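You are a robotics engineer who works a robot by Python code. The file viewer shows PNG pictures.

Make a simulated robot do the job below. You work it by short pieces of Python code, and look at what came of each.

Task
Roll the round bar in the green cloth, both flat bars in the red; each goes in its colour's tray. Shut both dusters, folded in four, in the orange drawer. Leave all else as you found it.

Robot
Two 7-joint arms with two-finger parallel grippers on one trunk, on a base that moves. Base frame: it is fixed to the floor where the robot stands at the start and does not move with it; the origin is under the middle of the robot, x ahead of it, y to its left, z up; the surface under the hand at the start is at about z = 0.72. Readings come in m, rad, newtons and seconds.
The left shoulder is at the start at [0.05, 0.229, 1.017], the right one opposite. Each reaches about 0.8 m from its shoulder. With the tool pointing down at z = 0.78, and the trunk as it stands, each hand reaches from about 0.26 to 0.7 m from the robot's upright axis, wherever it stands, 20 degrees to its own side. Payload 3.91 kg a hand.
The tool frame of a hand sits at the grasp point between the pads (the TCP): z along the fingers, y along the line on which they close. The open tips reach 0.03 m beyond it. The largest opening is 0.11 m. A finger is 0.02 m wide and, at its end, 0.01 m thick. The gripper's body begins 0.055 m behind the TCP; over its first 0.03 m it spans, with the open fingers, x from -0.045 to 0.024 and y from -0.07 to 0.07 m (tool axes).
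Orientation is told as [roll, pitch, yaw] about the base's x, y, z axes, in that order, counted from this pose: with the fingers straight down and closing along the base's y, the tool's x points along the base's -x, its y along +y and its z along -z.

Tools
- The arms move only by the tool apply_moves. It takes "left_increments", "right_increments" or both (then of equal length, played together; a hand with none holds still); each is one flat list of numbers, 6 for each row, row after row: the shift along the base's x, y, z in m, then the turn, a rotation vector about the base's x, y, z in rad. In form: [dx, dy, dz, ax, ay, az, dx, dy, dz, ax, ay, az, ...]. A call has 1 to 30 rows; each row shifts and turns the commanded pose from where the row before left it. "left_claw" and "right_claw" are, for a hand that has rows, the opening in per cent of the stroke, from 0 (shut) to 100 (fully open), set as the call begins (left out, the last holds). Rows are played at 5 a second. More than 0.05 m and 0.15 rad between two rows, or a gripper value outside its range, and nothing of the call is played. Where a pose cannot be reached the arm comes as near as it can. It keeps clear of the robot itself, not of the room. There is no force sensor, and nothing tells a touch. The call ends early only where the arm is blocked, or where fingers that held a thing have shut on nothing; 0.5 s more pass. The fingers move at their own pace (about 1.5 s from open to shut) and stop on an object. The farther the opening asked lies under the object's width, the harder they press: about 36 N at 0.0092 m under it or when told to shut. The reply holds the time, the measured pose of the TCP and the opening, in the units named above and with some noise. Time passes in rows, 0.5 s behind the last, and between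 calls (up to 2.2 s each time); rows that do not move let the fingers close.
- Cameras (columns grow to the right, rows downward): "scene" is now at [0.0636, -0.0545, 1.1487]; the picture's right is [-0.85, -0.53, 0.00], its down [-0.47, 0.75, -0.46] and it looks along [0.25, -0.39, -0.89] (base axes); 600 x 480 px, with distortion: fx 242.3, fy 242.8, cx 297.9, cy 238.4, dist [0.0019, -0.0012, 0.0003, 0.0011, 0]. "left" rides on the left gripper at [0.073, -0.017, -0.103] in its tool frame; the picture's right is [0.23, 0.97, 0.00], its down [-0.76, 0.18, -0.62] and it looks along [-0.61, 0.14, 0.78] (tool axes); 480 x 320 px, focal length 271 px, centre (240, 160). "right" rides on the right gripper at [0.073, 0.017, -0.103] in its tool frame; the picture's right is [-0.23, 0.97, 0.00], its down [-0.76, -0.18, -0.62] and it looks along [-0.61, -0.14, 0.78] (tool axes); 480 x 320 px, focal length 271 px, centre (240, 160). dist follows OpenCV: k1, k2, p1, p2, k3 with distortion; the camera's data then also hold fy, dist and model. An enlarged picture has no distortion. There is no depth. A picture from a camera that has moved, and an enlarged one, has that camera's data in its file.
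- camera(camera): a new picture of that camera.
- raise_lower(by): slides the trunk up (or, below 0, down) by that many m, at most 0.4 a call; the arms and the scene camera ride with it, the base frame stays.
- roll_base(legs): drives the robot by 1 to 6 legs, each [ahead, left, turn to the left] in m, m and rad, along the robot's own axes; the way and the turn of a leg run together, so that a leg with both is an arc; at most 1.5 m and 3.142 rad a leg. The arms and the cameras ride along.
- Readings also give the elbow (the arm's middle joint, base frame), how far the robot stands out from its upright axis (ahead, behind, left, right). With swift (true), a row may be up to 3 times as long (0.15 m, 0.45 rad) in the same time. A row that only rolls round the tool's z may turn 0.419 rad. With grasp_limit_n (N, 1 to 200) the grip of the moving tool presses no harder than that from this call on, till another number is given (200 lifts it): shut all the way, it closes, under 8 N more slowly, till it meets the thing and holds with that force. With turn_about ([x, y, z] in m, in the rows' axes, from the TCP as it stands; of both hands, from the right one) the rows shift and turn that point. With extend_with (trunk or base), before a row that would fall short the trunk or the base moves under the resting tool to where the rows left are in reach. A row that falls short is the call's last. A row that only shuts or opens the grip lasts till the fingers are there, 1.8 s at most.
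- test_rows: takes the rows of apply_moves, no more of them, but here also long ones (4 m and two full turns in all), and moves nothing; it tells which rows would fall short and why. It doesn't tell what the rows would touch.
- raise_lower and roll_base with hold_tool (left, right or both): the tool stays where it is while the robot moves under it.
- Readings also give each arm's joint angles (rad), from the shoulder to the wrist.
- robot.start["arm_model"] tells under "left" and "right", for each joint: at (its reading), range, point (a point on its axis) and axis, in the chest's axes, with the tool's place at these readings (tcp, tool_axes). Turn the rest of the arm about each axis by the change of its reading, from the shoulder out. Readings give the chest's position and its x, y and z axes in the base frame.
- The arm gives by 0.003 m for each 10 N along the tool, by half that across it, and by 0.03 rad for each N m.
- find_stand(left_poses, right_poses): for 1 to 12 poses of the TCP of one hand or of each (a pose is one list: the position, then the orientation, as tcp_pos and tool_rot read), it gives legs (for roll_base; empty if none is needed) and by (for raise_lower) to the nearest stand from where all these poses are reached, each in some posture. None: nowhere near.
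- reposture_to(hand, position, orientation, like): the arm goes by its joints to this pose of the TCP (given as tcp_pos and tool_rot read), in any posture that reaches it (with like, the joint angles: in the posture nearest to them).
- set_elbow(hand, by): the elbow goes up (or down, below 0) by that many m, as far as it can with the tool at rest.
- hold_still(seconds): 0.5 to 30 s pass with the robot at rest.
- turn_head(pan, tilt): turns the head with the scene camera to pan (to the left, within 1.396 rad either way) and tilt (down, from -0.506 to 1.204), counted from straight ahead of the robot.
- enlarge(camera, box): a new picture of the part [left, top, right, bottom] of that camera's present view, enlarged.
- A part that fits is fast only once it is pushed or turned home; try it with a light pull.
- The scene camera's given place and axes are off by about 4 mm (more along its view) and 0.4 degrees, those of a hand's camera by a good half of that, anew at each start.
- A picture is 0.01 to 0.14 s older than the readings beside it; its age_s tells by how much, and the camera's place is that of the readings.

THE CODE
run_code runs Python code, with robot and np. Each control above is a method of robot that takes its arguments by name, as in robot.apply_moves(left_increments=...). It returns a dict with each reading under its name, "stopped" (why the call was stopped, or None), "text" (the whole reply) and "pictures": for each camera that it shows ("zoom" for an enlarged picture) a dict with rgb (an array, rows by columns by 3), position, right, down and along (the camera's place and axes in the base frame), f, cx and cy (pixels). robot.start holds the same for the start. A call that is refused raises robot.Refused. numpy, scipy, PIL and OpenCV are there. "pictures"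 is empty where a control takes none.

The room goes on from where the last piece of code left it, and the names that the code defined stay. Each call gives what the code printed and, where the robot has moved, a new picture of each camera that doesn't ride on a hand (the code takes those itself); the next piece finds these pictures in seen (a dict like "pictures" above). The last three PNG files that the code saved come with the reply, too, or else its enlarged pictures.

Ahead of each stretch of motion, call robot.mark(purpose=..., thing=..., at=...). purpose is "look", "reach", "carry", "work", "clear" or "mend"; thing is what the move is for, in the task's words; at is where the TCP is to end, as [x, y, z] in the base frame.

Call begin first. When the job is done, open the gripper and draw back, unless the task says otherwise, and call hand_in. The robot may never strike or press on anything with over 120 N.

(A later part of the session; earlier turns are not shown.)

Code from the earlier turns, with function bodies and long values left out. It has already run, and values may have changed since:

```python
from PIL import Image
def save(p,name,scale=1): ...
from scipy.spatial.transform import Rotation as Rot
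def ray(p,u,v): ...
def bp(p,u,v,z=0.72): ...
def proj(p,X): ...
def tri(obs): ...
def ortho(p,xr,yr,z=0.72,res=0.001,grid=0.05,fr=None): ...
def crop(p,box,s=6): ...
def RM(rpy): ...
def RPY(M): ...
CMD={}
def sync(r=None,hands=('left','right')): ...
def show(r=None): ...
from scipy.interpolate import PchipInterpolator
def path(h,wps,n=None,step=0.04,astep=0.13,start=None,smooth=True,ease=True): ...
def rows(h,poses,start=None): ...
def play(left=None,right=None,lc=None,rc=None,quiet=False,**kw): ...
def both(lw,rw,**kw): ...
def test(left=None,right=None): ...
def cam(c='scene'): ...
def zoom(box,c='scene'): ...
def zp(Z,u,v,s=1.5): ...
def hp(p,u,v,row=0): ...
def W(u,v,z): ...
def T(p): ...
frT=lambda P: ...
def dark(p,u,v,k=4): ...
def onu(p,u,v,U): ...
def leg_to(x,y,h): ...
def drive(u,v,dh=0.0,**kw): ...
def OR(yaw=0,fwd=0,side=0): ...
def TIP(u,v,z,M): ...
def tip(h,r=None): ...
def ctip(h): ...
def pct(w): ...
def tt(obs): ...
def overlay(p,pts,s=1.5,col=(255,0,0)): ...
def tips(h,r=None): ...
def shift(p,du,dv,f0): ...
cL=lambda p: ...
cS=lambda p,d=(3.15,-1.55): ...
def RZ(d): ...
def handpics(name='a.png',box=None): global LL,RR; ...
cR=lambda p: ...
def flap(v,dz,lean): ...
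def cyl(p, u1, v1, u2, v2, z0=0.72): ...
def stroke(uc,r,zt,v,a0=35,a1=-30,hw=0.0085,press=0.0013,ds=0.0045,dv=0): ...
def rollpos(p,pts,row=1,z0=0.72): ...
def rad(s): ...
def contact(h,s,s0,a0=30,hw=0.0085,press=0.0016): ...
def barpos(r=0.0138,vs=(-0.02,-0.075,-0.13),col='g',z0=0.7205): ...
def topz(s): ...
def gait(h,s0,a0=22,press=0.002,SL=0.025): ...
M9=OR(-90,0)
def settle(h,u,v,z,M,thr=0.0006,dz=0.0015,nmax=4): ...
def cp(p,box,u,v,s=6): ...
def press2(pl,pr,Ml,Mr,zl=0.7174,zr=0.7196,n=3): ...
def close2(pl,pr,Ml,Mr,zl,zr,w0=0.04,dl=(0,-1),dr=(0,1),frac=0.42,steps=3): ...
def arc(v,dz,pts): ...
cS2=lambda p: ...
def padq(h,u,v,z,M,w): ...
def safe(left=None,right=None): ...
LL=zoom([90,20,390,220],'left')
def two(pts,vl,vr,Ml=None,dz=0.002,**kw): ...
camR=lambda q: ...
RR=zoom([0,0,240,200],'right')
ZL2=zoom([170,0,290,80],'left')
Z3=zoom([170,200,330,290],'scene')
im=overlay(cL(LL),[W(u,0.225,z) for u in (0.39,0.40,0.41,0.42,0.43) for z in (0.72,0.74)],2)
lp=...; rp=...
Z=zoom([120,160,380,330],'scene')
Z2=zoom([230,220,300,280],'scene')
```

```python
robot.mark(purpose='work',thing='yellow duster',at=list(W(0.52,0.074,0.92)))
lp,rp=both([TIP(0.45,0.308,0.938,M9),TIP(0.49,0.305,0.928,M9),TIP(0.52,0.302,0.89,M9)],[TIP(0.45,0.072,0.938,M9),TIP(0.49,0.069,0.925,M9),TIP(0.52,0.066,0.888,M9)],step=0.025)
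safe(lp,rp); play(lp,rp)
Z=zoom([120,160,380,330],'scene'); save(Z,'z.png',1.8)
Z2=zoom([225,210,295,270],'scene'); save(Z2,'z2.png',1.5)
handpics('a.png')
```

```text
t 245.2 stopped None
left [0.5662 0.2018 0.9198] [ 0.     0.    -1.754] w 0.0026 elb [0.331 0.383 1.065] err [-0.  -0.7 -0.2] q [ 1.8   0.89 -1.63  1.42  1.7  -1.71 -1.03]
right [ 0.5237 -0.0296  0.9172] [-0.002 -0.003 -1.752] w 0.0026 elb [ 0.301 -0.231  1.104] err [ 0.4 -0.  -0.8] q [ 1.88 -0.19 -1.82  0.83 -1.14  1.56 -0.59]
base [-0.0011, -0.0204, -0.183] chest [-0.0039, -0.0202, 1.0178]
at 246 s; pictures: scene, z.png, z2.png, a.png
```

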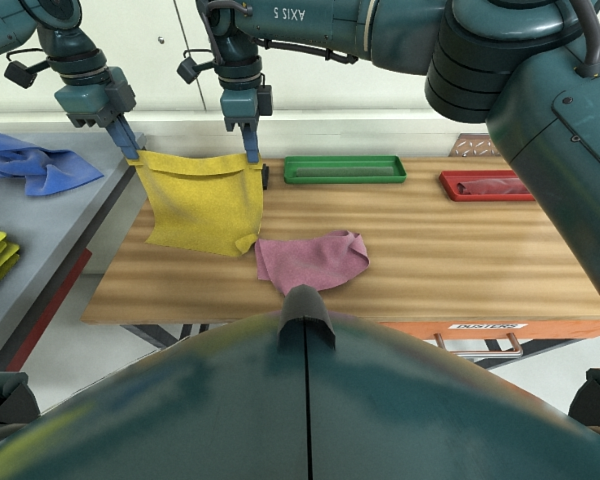

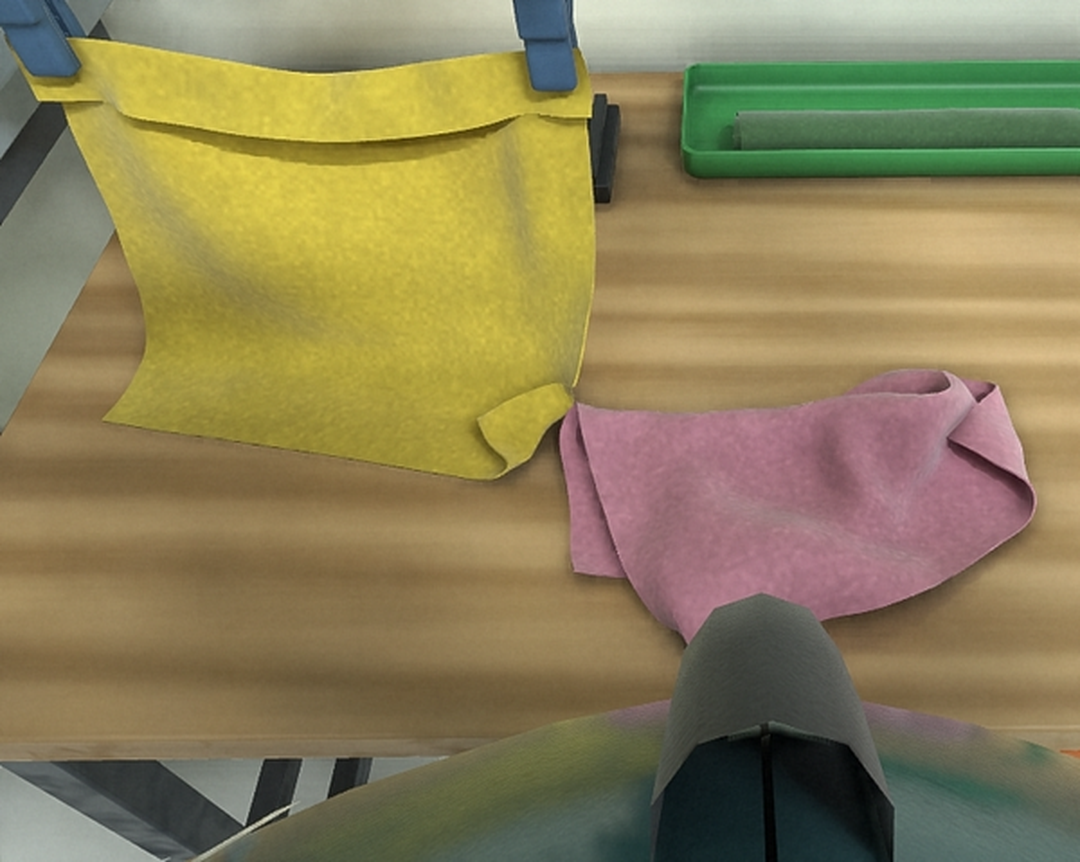

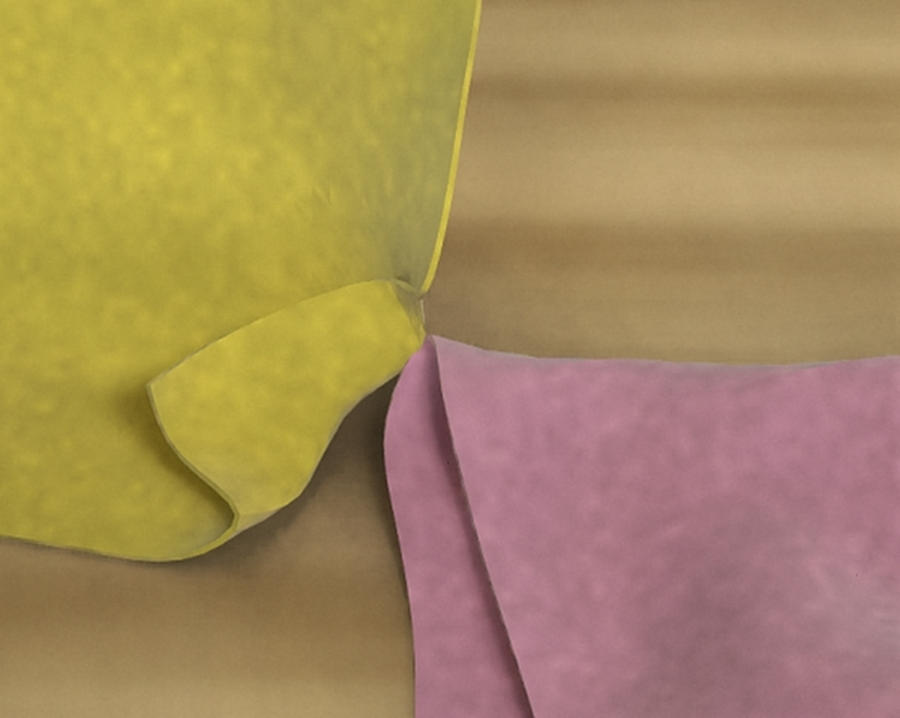

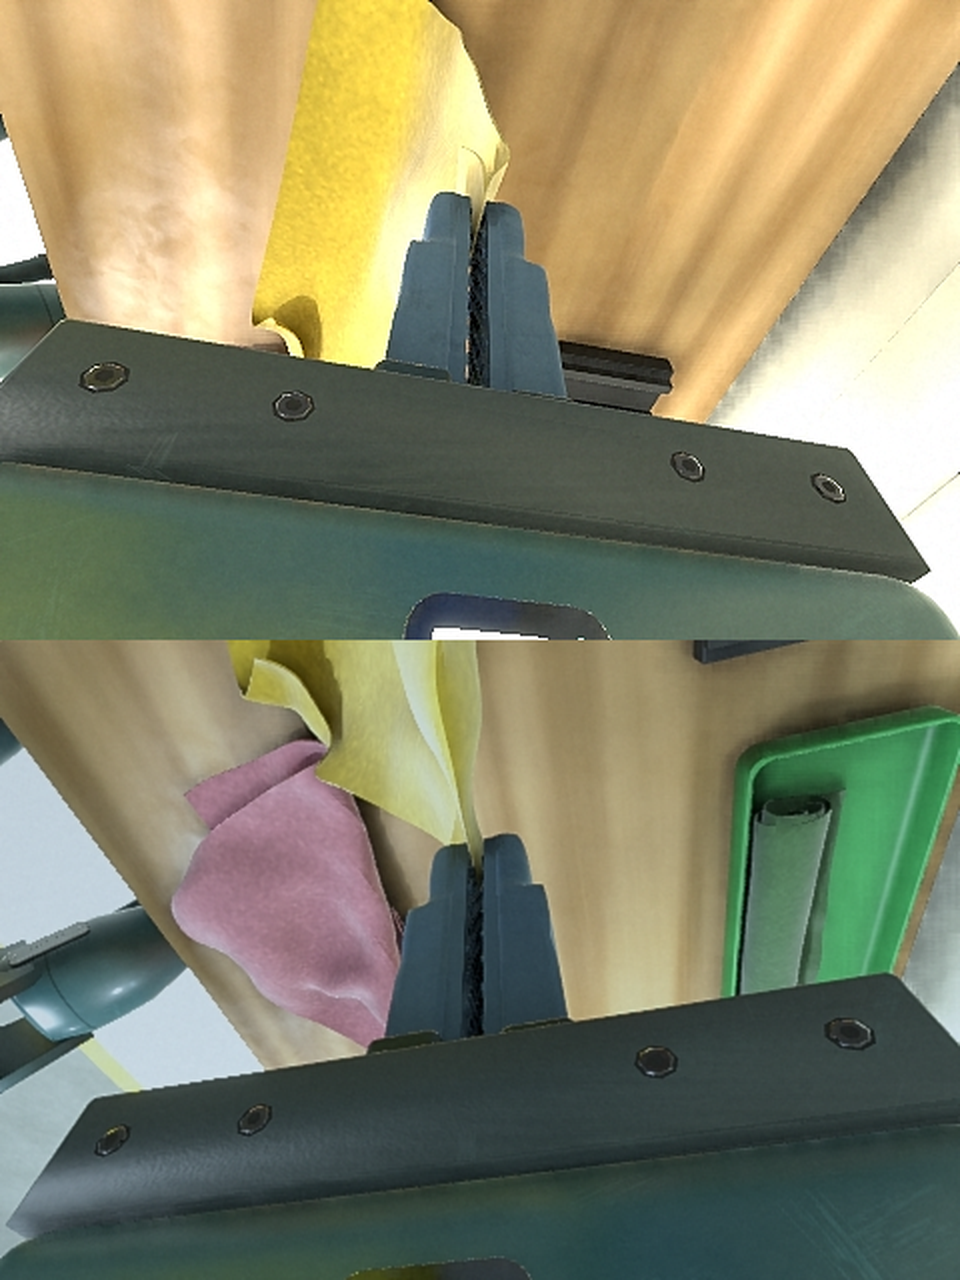

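```python
Zc=cS2(Z)
for n,(a,b) in dict(C=(104,421),mid=(300,451),E=(490,479),P1=(573,572)).items(): print(n,T(bp(*zp(Zc,a,b,1.8),0.721)).round(3))
r2=cR(RR); s2=cS2(Z2)
print('D',tt([zp(s2,150,387,1.5),hp(r2,255,660,1)]))
print('S',tt([zp(s2,428,338,1.5),hp(r2,328,745,1)]))
print('hemcornerA',tt([zp(Zc,590,118,1.8),hp(r2,317,773,1)]))
ZR=zoom([105,0,205,80],'right'); save(ZR,'zr.png',2)
```

```text
C [0.441 0.335 0.721]
mid [0.421 0.221 0.721]
E [0.403 0.116 0.721]
P1 [0.347 0.066 0.721]
D (array([0.423 , 0.1188, 0.7458]), array([1.1, 1.1]))
S (array([0.4385, 0.0732, 0.7395]), array([0.9, 0.9]))
hemcornerA (array([0.4866, 0.0757, 0.8778]), array([25.1, 25.1]))
at 246 s; pictures: zr.png
```

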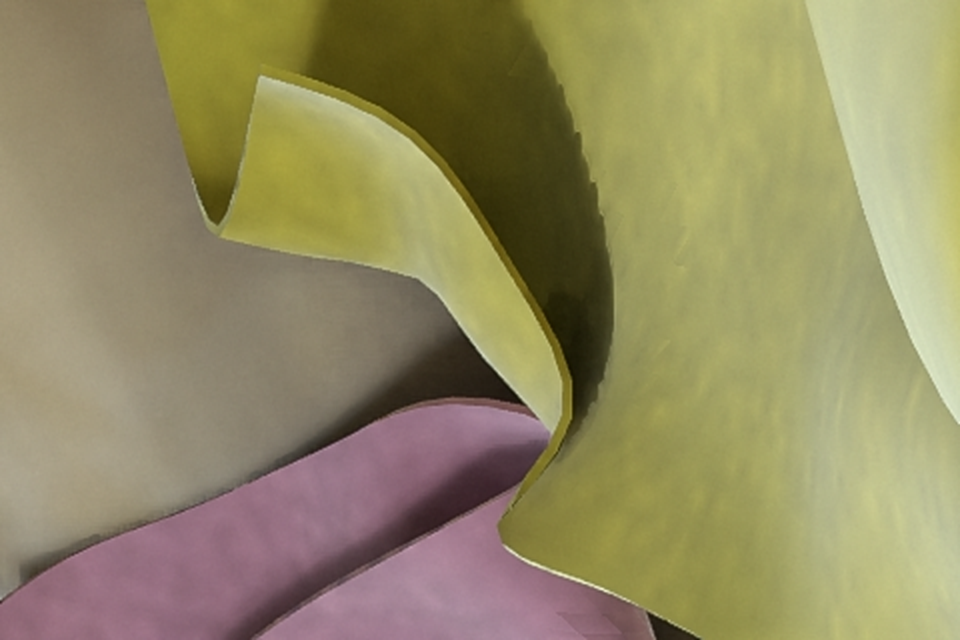

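```python
D0=np.array([0.394,0.064]); ang=np.deg2rad(-10); FA=np.array([np.cos(ang),np.sin(ang)]); FB=np.array([-np.sin(ang),np.cos(ang)])
def Y(al,la): return D0+al*FA+la*FB
def YT(al,la,z,M): p=Y(al,la); return TIP(p[0],p[1],z,M)
def Yi(p): d=np.array(p[:2])-D0; return np.array([d@FA,d@FB,p[2]]).round(4)
print(Yi(tip('left')),Yi(tip('right')))
MY=OR(-100)
lw=[YT(0.135,0.256,0.845,MY),YT(0.158,0.256,0.80,MY),YT(0.13,0.256,0.795,MY),YT(0.09,0.256,0.765,MY),YT(0.062,0.256,0.74,MY)]
rw=[YT(0.145,0.021,0.845,MY),YT(0.158,0.021,0.802,MY),YT(0.14,0.021,0.80,MY),YT(0.12,0.026,0.79,MY),YT(0.112,0.032,0.782,MY)]
def seg(h,wps,ns,start=None):
    p0,M0_=start or CMD[h]
    from scipy.spatial.transform import Slerp
    s=np.concatenate([[0],np.cumsum(ns)]); Ps=np.array([p0]+[w[0] for w in wps]); Ms=np.array([M0_]+[w[1] for w in wps])
    f=PchipInterpolator(s,Ps); sl=Slerp(s,Rot.from_matrix(Ms)); t=np.arange(1,s[-1]+1)
    return list(zip(f(t),sl(t).as_matrix()))
ns=[3,2,2,2,2]
lp,rp=seg('left',lw,ns),seg('right',rw,ns)
print(max(np.linalg.norm(a[0]-b[0]) for a,b in zip(lp,rp)))
safe(lp,rp)
robot.mark(purpose='work',thing='yellow duster',at=list(lp[-1][0]))
play(lp,rp)
Z=zoom([120,160,330,300],'scene'); save(Z,'z.png',1.8)
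handpics('a.png')
```

```text
[0.083  0.2556 0.8898] [0.124  0.0239 0.8872]
0.23536025845196673
t 248.2 stopped None
left [0.5461 0.2089 0.7699] [ 0.     0.002 -1.93 ] w 0.0026 elb [0.32  0.401 1.008] err [-0.6 -0.6 -0.1] q [ 1.54  0.97 -1.7   1.56  1.56 -1.41 -1.16]
right [ 0.5156 -0.0181  0.8115] [-0.002 -0.003 -1.929] w 0.0026 elb [ 0.311 -0.231  1.055] err [ 0.4 -0.3 -0.5] q [ 1.72 -0.2  -1.92  0.92 -1.22  1.37 -0.34]
base [-0.0011, -0.0204, -0.183] chest [-0.0038, -0.0204, 1.0171]
at 248 s; pictures: scene, z.png, a.png
```

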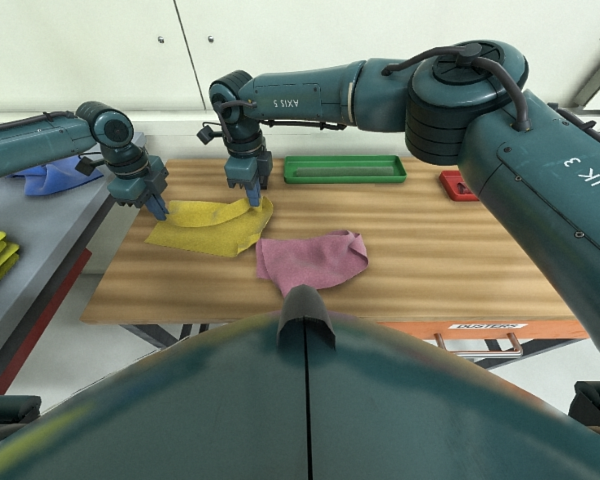

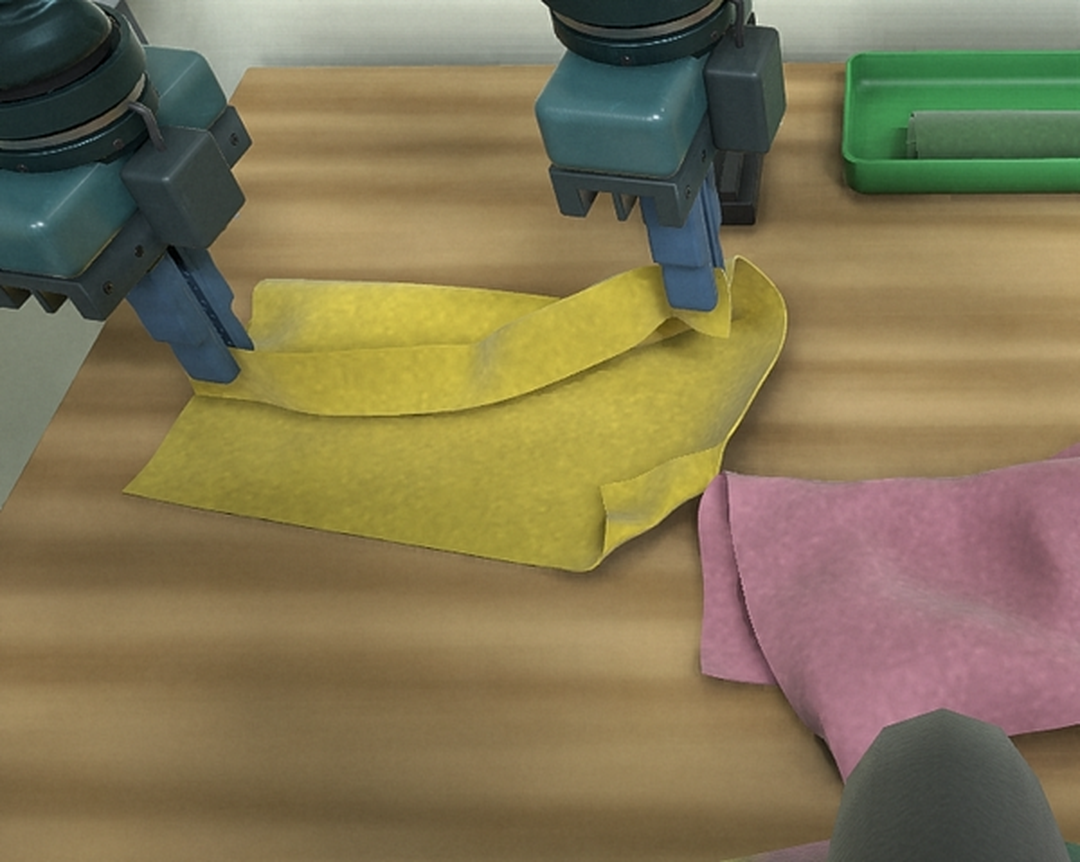

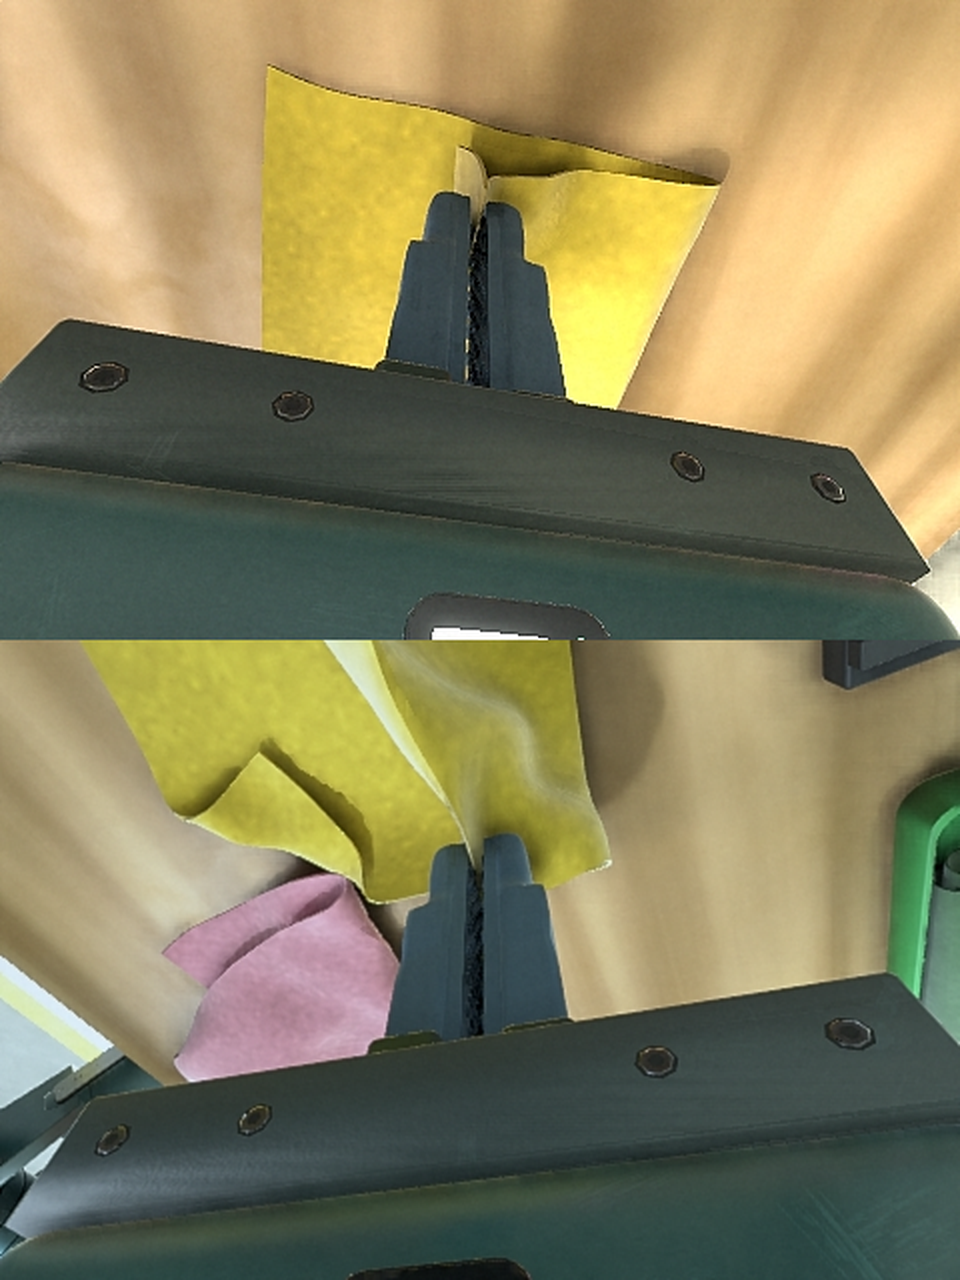

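```python
l2=cL(LL); r2=cR(RR); Zc=cS2(Z)
def Yp(o,z): return Yi(T(bp(*o,z)))
print('C left',Yp(hp(l2,268,66),0.721),'scene',Yp(zp(Zc,123,492,1.8),0.721))
print('edge pts',Yp(hp(l2,262,330),0.721),Yp(hp(l2,450,113),0.721),Yp(hp(l2,600,152),0.721))
print('fold',Yp(hp(l2,720,184),0.727),Yp(hp(l2,622,405),0.727))
print('hem tip',Yi(tt([hp(l2,457,147),zp(Zc,193,393,1.8)])[0]))
print('D',Yi(tt([hp(r2,262,752,1),zp(Zc,602,484,1.8)])[0]),'S',Yi(tt([hp(r2,345,877,1),zp(Zc,722,473,1.8)])[0]),'E',Yp(zp(Zc,587,572,1.8),0.721))
print(Yi(tip('left')),Yi(tip('right')))
ZL=zoom([200,50,290,125],'left'); save(ZL,'zl.png',2)
Z2=zoom([140,190,200,240],'scene'); save(Z2,'z2.png',1.5)
```

```text
C left [0.0012 0.282  0.721 ] scene [6.000e-04 2.778e-01 7.210e-01]
edge pts [-0.0014  0.1896  0.721 ] [0.0499 0.2809 0.721 ] [0.0941 0.2798 0.721 ]
fold [0.1291 0.2806 0.727 ] [0.1379 0.1877 0.727 ]
hem tip [0.0546 0.2734 0.7269]
D [0.039  0.0655 0.7257] S [0.0503 0.0143 0.7302] E [-0.0046  0.0594  0.721 ]
[0.0617 0.2553 0.7399] [0.1124 0.0318 0.7815]
at 248 s; pictures: zl.png, z2.png
```

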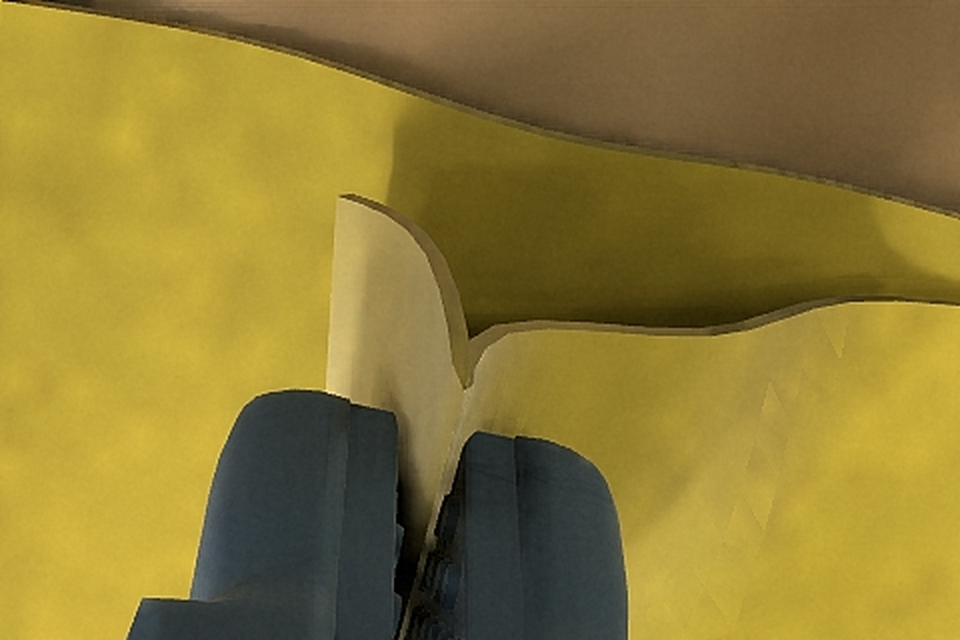

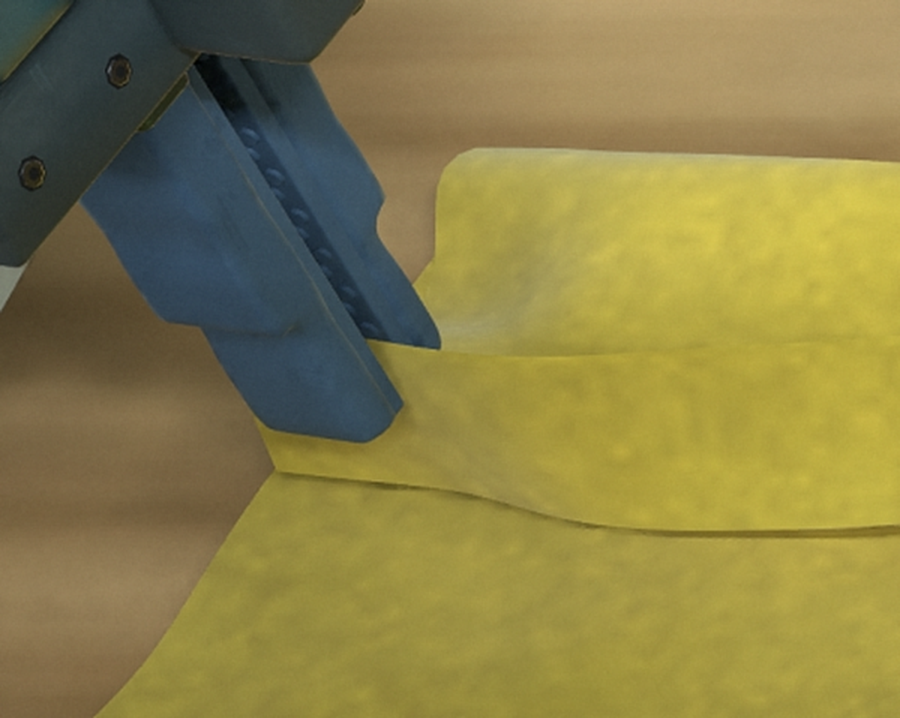

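```python
lw=[YT(0.042,0.261,0.741,MY),YT(0.044,0.262,0.7235,MY)]
rw=[YT(0.112,0.039,0.78,MY),YT(0.112,0.043,0.778,MY)]
lp,rp=seg('left',lw,[2,2]),seg('right',rw,[2,2])
safe(lp,rp)
robot.mark(purpose='work',thing='yellow duster',at=list(lp[-1][0]))
play(lp,rp,quiet=True)
print(Yi(tip('left')))
ZL=zoom([150,20,370,170],'left'); save(ZL,'zl.png',2)
Z2=zoom([135,190,215,255],'scene'); save(Z2,'z2.png',1.5)
```

```text
[0.0436 0.2615 0.7234]
at 250 s; pictures: scene, zl.png, z2.png
```

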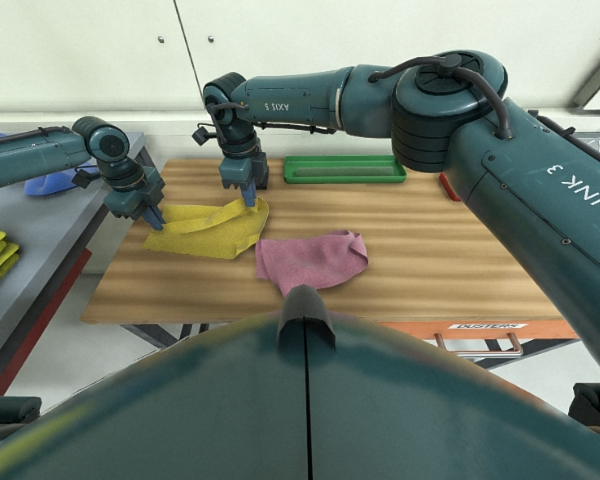

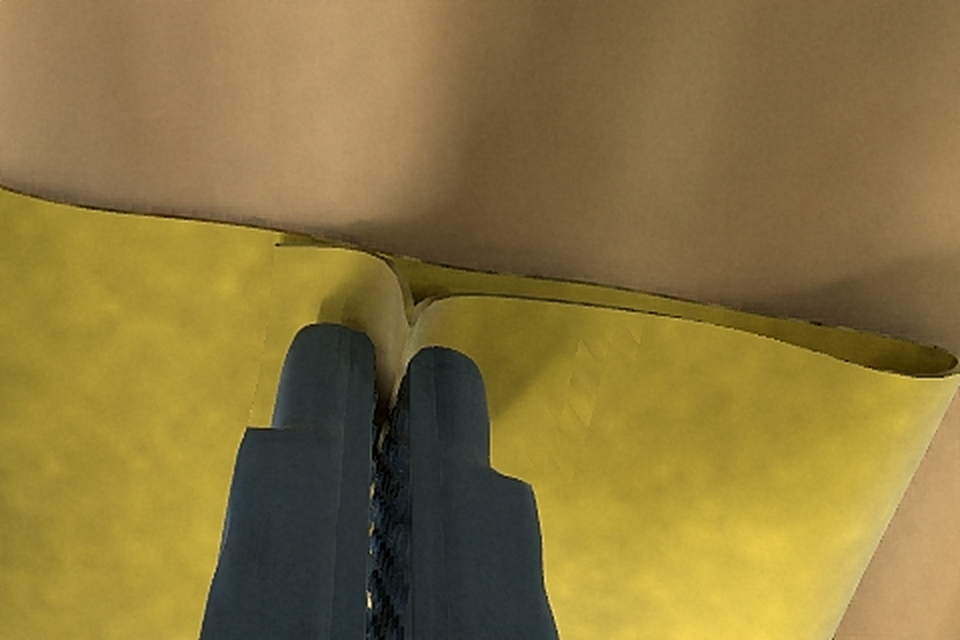

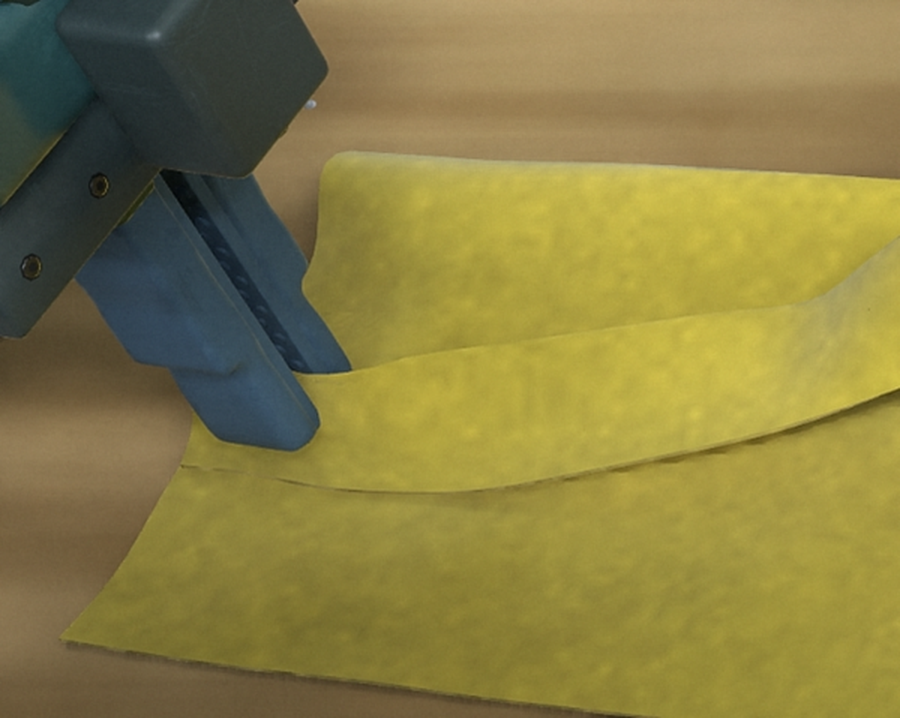

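```python
handpics('a.png'); l2=cL(LL); s2=cS2(Z2); zl=cL(ZL)
print('C',Yp(zp(s2,61,639,1.5),0.721),'hem',Yp(zp(s2,181,465,1.5),0.723),Yp(zp(zl,276,245,2),0.723),'fold',Yp(zp(zl,958,370,2),0.725))
p=cS2(cam('scene'))
Z=zoom([120,160,330,300],'scene'); Zc=cS2(Z)
Image.fromarray(ortho(Zc,(0.33,0.62),(0.0,0.38),0.721,0.0004,0.05,fr=frT)).save('o.png')
```

```text
C [-0.0167  0.2768  0.721 ] hem [0.0284 0.2761 0.723 ] [0.027  0.2816 0.723 ] fold [0.113  0.2858 0.725 ]
at 250 s; pictures: a.png, o.png
```

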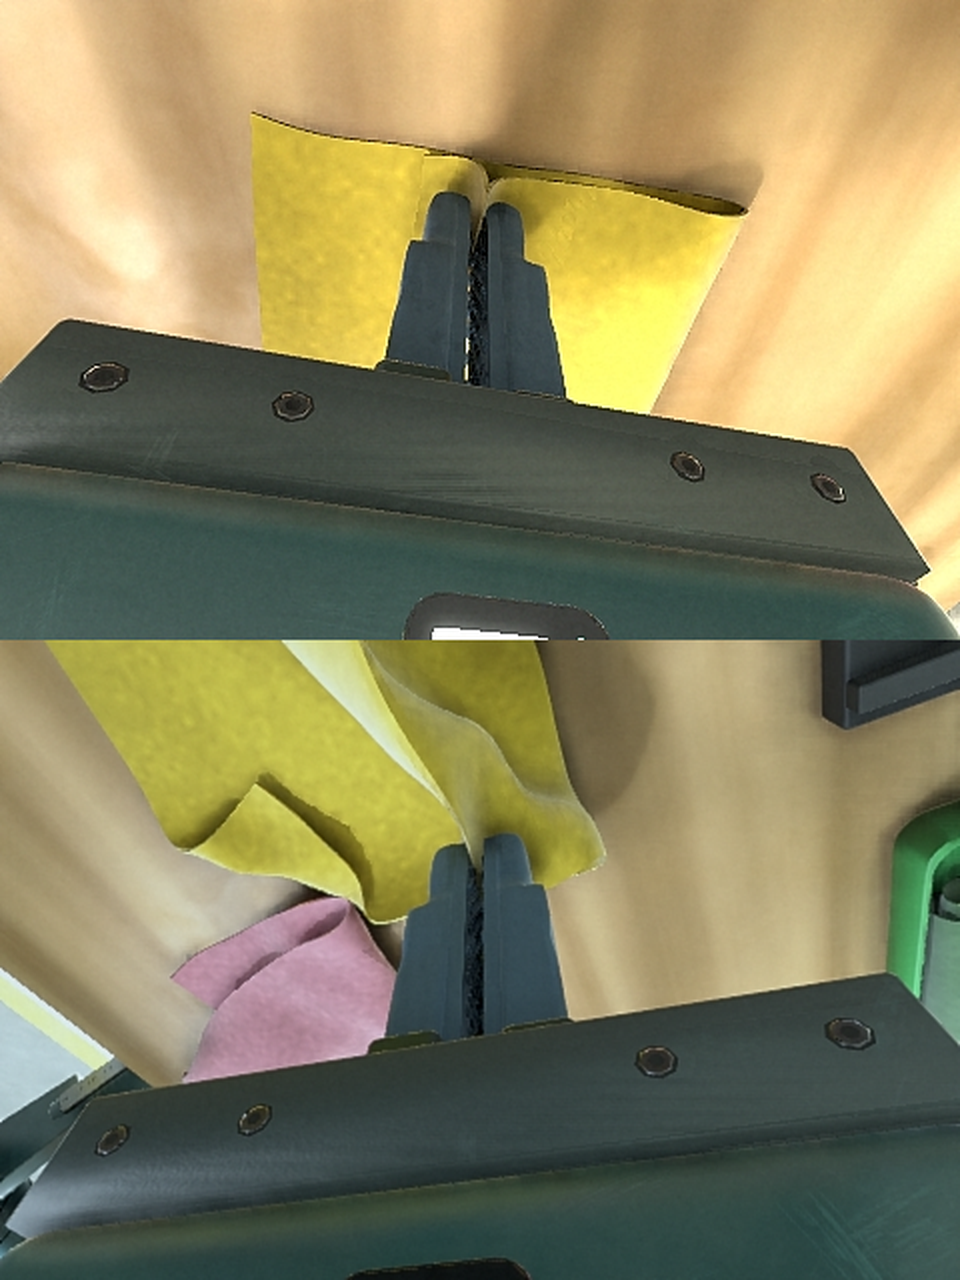

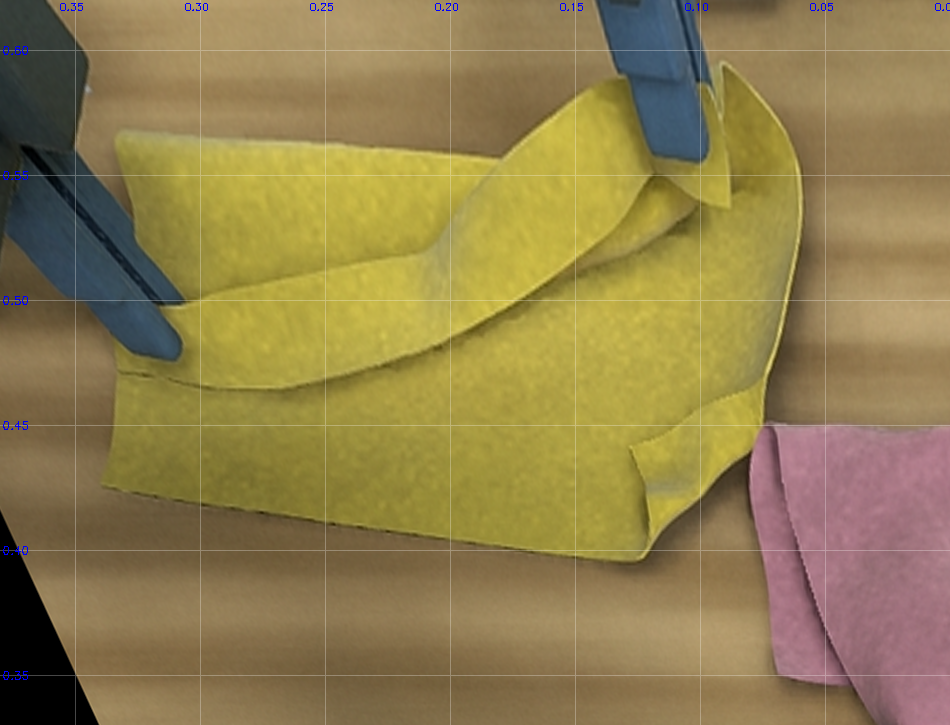

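```python
lw=[YT(0.052,0.261,0.755,MY),YT(0.047,0.261,0.774,MY),YT(0.033,0.261,0.764,MY),YT(0.023,0.261,0.744,MY),YT(0.022,0.261,0.7235,MY)]
rw=[YT(0.105,0.036,0.792,MY),YT(0.095,0.032,0.798,MY),YT(0.088,0.036,0.797,MY),YT(0.085,0.041,0.794,MY),YT(0.084,0.045,0.791,MY)]
ns=[2,1,1,2,2]
lp,rp=seg('left',lw,ns),seg('right',rw,ns)
print(max(np.linalg.norm(a[0]-b[0]) for a,b in zip(lp,rp)))
safe(lp,rp)
robot.mark(purpose='work',thing='yellow duster',at=list(lp[-1][0]))
play(lp,rp,quiet=True)
handpics('a.png')
Z=zoom([120,160,330,300],'scene'); Zc=cS2(Z)
Image.fromarray(ortho(Zc,(0.33,0.62),(0.0,0.38),0.721,0.0004,0.05,fr=frT)).save('o.png')
```

```text
0.2352041666297602
at 252 s; pictures: scene, a.png, o.png
```

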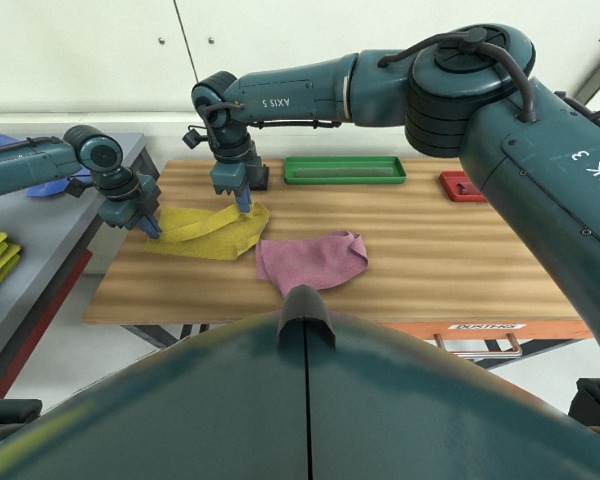

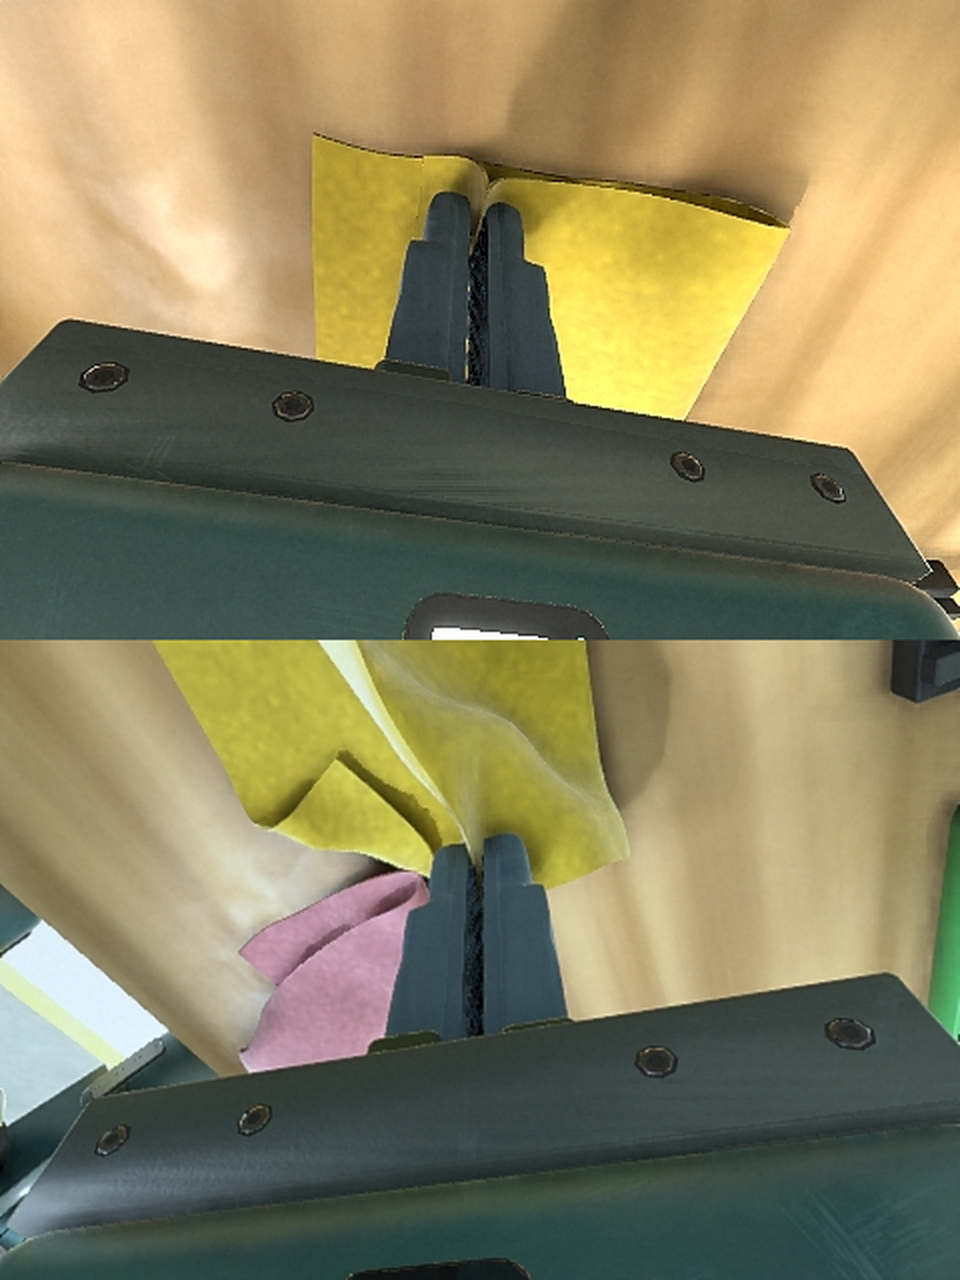

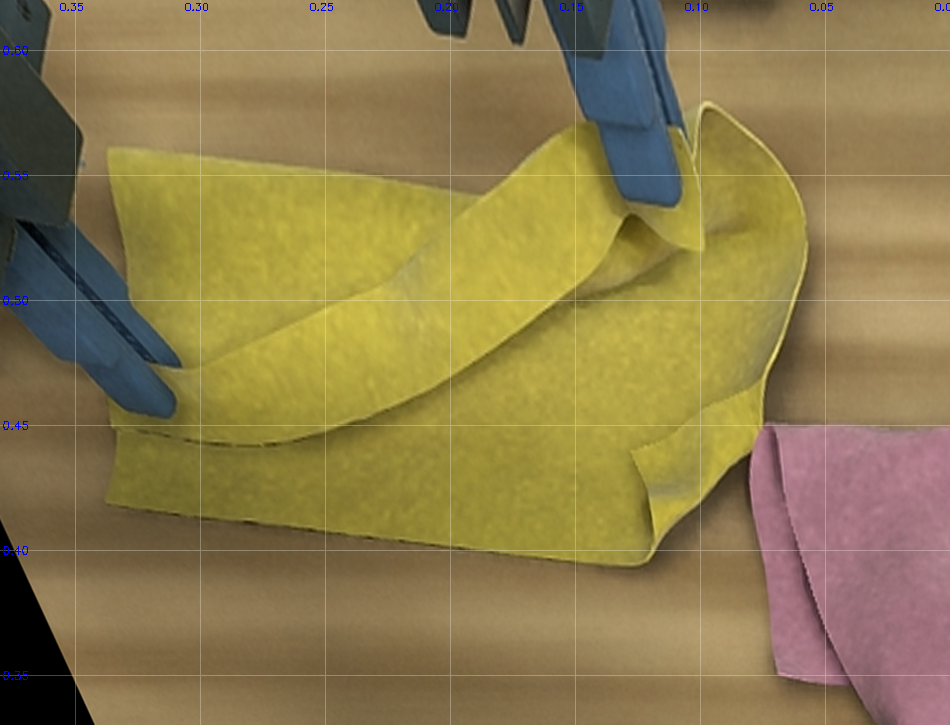

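```python
robot.mark(purpose='clear',thing='yellow duster',at=list(YT(0.008,0.255,0.755,MY)[0]))
lp=seg('left',[YT(0.008,0.261,0.7235,MY)],[2])+[YT(0.008,0.261,0.7235,MY)]
lp+=seg('left',[YT(0.008,0.255,0.755,MY)],[2],start=lp[-1])
play(lp,None,lc=pct(0.032),quiet=True)
handpics('a.png')
Z=zoom([120,160,330,300],'scene'); Zc=cS2(Z)
Image.fromarray(ortho(Zc,(0.33,0.62),(0.0,0.38),0.721,0.0004,0.05,fr=frT)).save('o.png')
```

```text
at 253 s; pictures: scene, a.png, o.png
```

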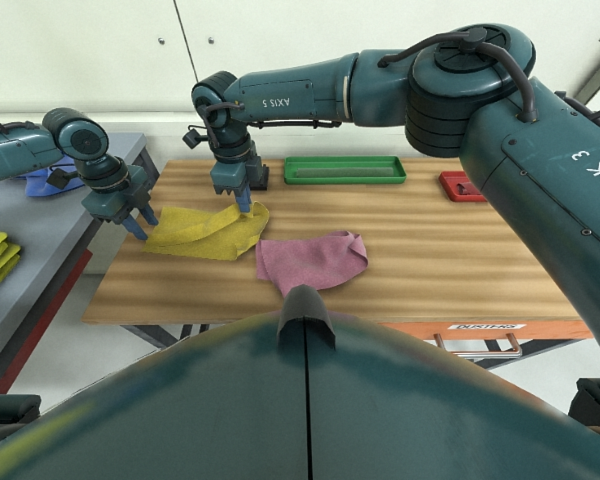

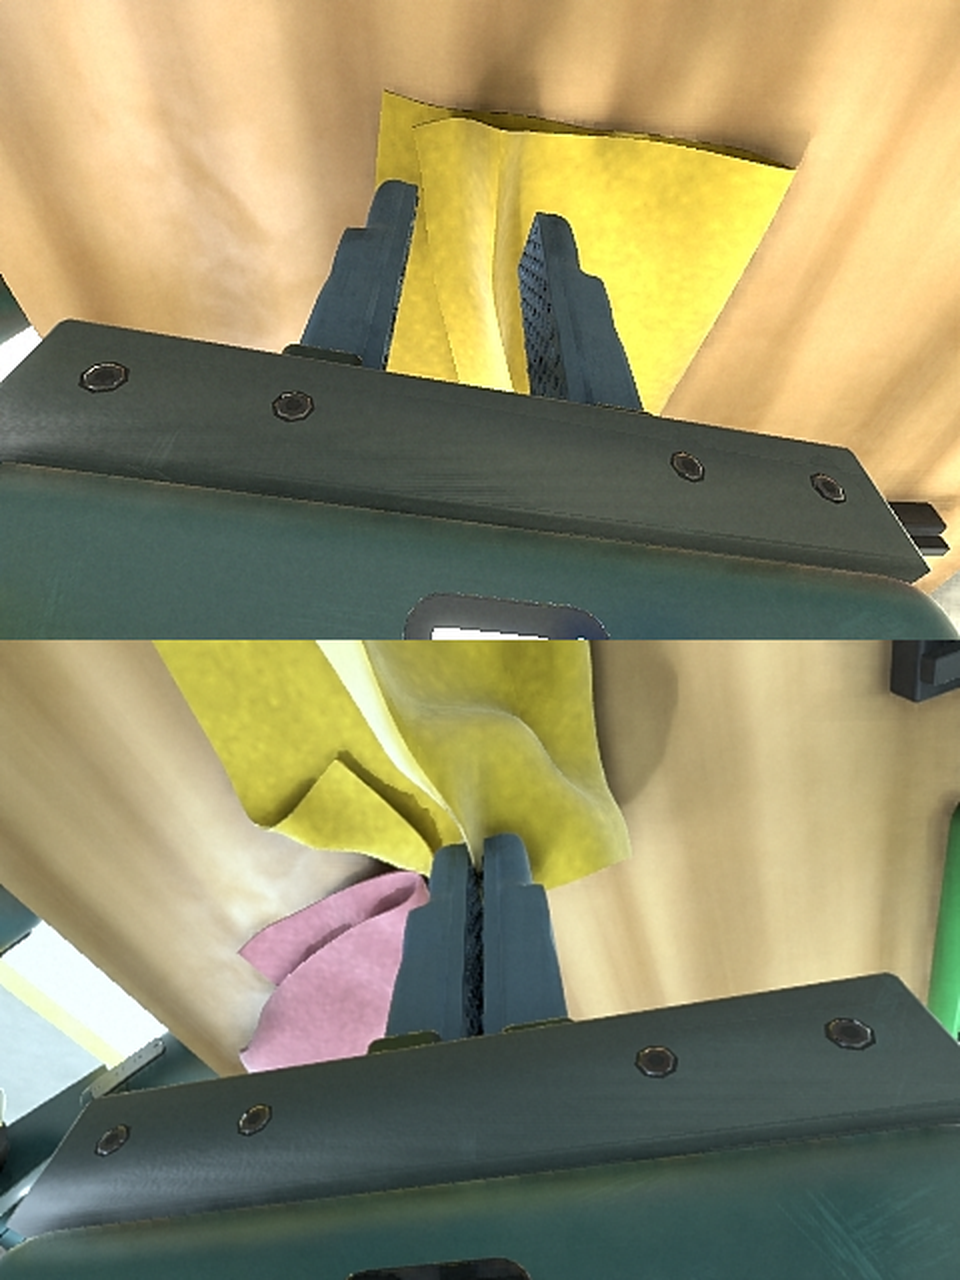

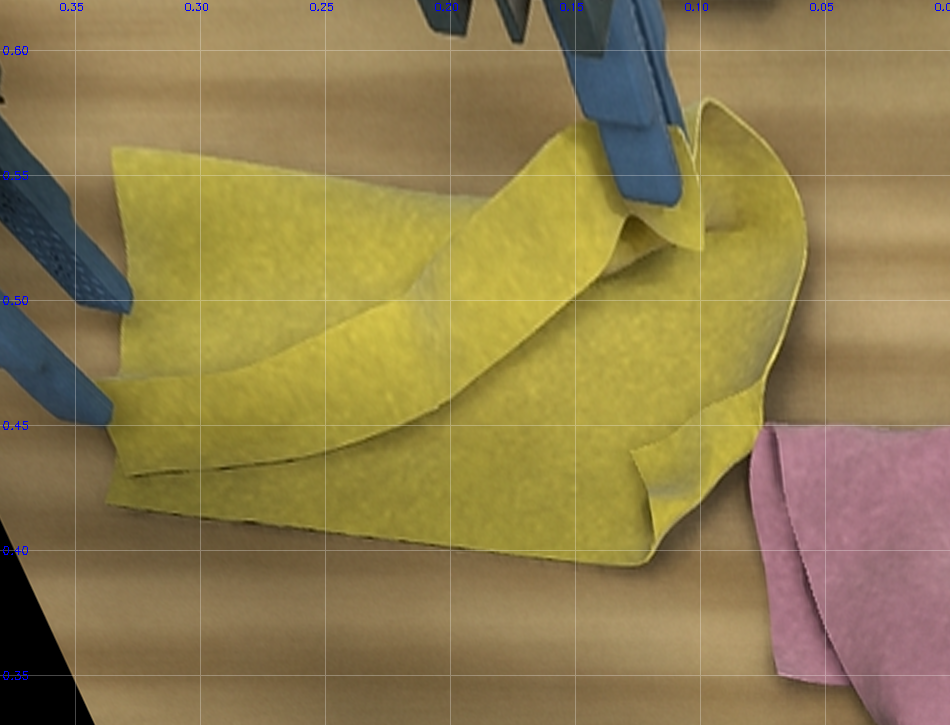

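```python
MB=OR(-100,35)
lp=path('left',[TIP(0.436,0.23,0.762,OR(-100,20)),TIP(0.430,0.165,0.748,MB),TIP(0.430,0.155,0.731,MB)],step=0.035)
st=path('left',[TIP(0.430,0.155,0.726,MB),TIP(0.42,0.125,0.726,MB),TIP(0.388,0.08,0.728,MB)],start=lp[-1],step=0.02)
print(test(lp+st,None))
safe(lp+st,None)
robot.mark(purpose='mend',thing='yellow duster',at=list(lp[-1][0]))
play(lp,None,lc=0)
handpics('a.png')
```

```text
every row is in reach
t 255.1 stopped None
left [0.4332 0.0769 0.7552] [ 0.605  0.1   -1.897] w 0.0 elb [0.326 0.39  0.979] err [-0.9 -0.5 -0.4] q [ 1.4   0.92 -1.83  2.32  0.6  -1.33 -0.15]
right [0.494  0.0035 0.8208] [-0.002 -0.003 -1.929] w 0.0026 elb [ 0.309 -0.226  1.067] err [ 0.5 -0.6 -0.2] q [ 1.76 -0.21 -1.92  1.   -1.2   1.36 -0.26]
base [-0.0011, -0.0203, -0.183] chest [-0.004, -0.0198, 1.0175]
at 255 s; pictures: scene, a.png
```

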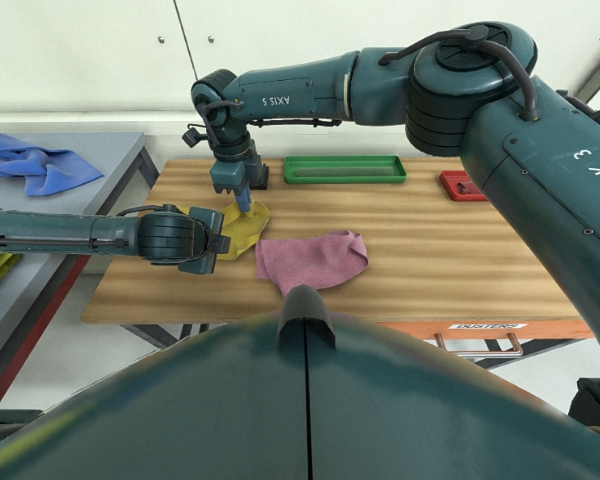

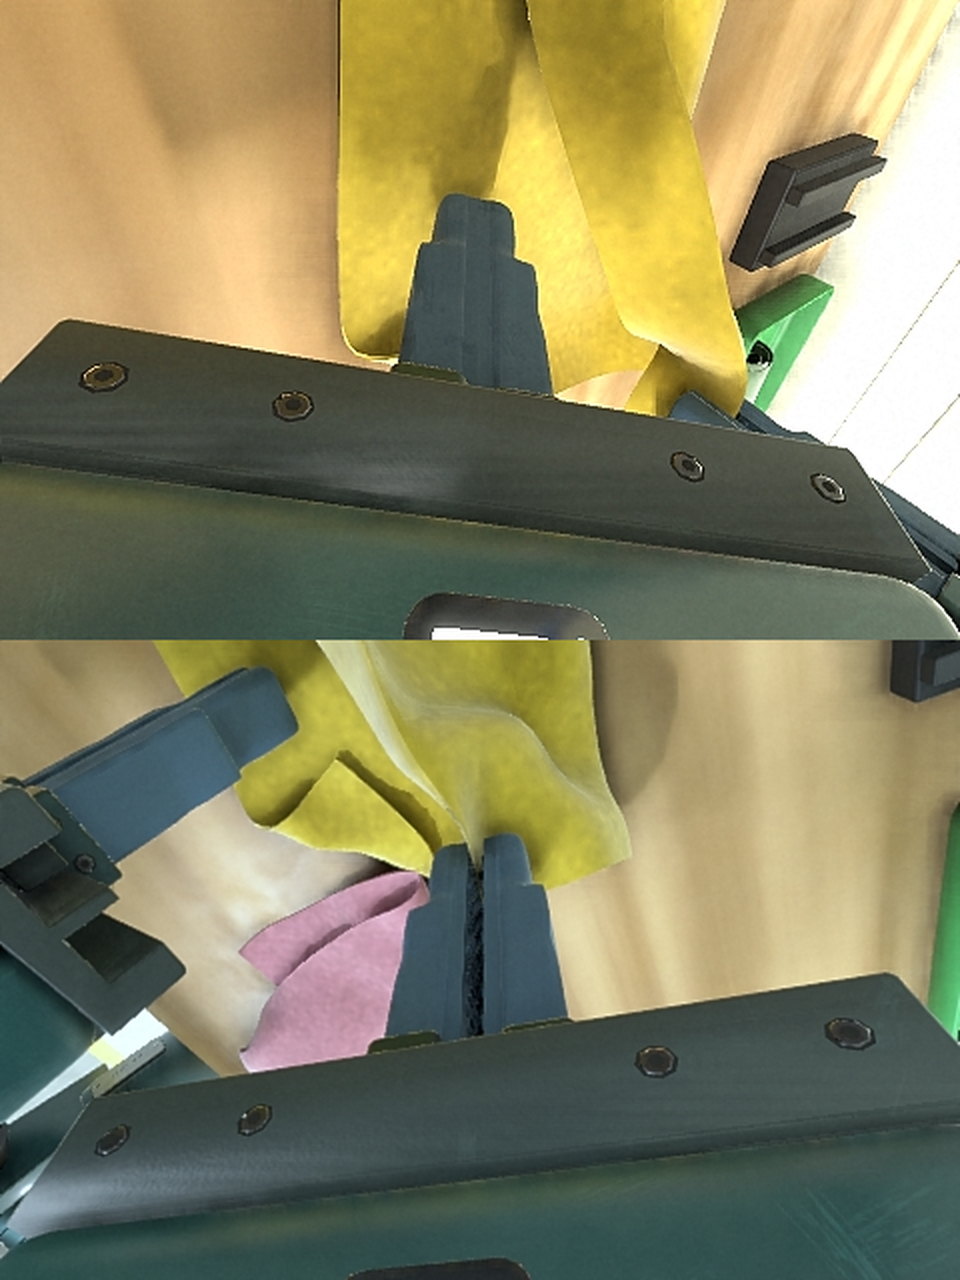

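```python
z=settle('left',0.430,0.153,0.7245,MB,thr=0.0005,dz=0.0015,nmax=3)
zc=tip('left')[2]; print('contact',zc)
zs=zc+0.0022
st=[TIP(0.430,0.153,zs,MB)]
st+=path('left',[TIP(0.422,0.128,zs,MB),TIP(0.404,0.102,zs,MB),TIP(0.386,0.084,zs+0.001,MB)],start=st[0],step=0.014)
safe(st,None)
robot.mark(purpose='mend',thing='yellow duster',at=list(st[-1][0]))
play(st,None,quiet=True)
handpics('a.png')
```

```text
0.7245 -0.2
0.723 0.9
contact 0.7238846861687074
at 259 s; pictures: scene, a.png
```

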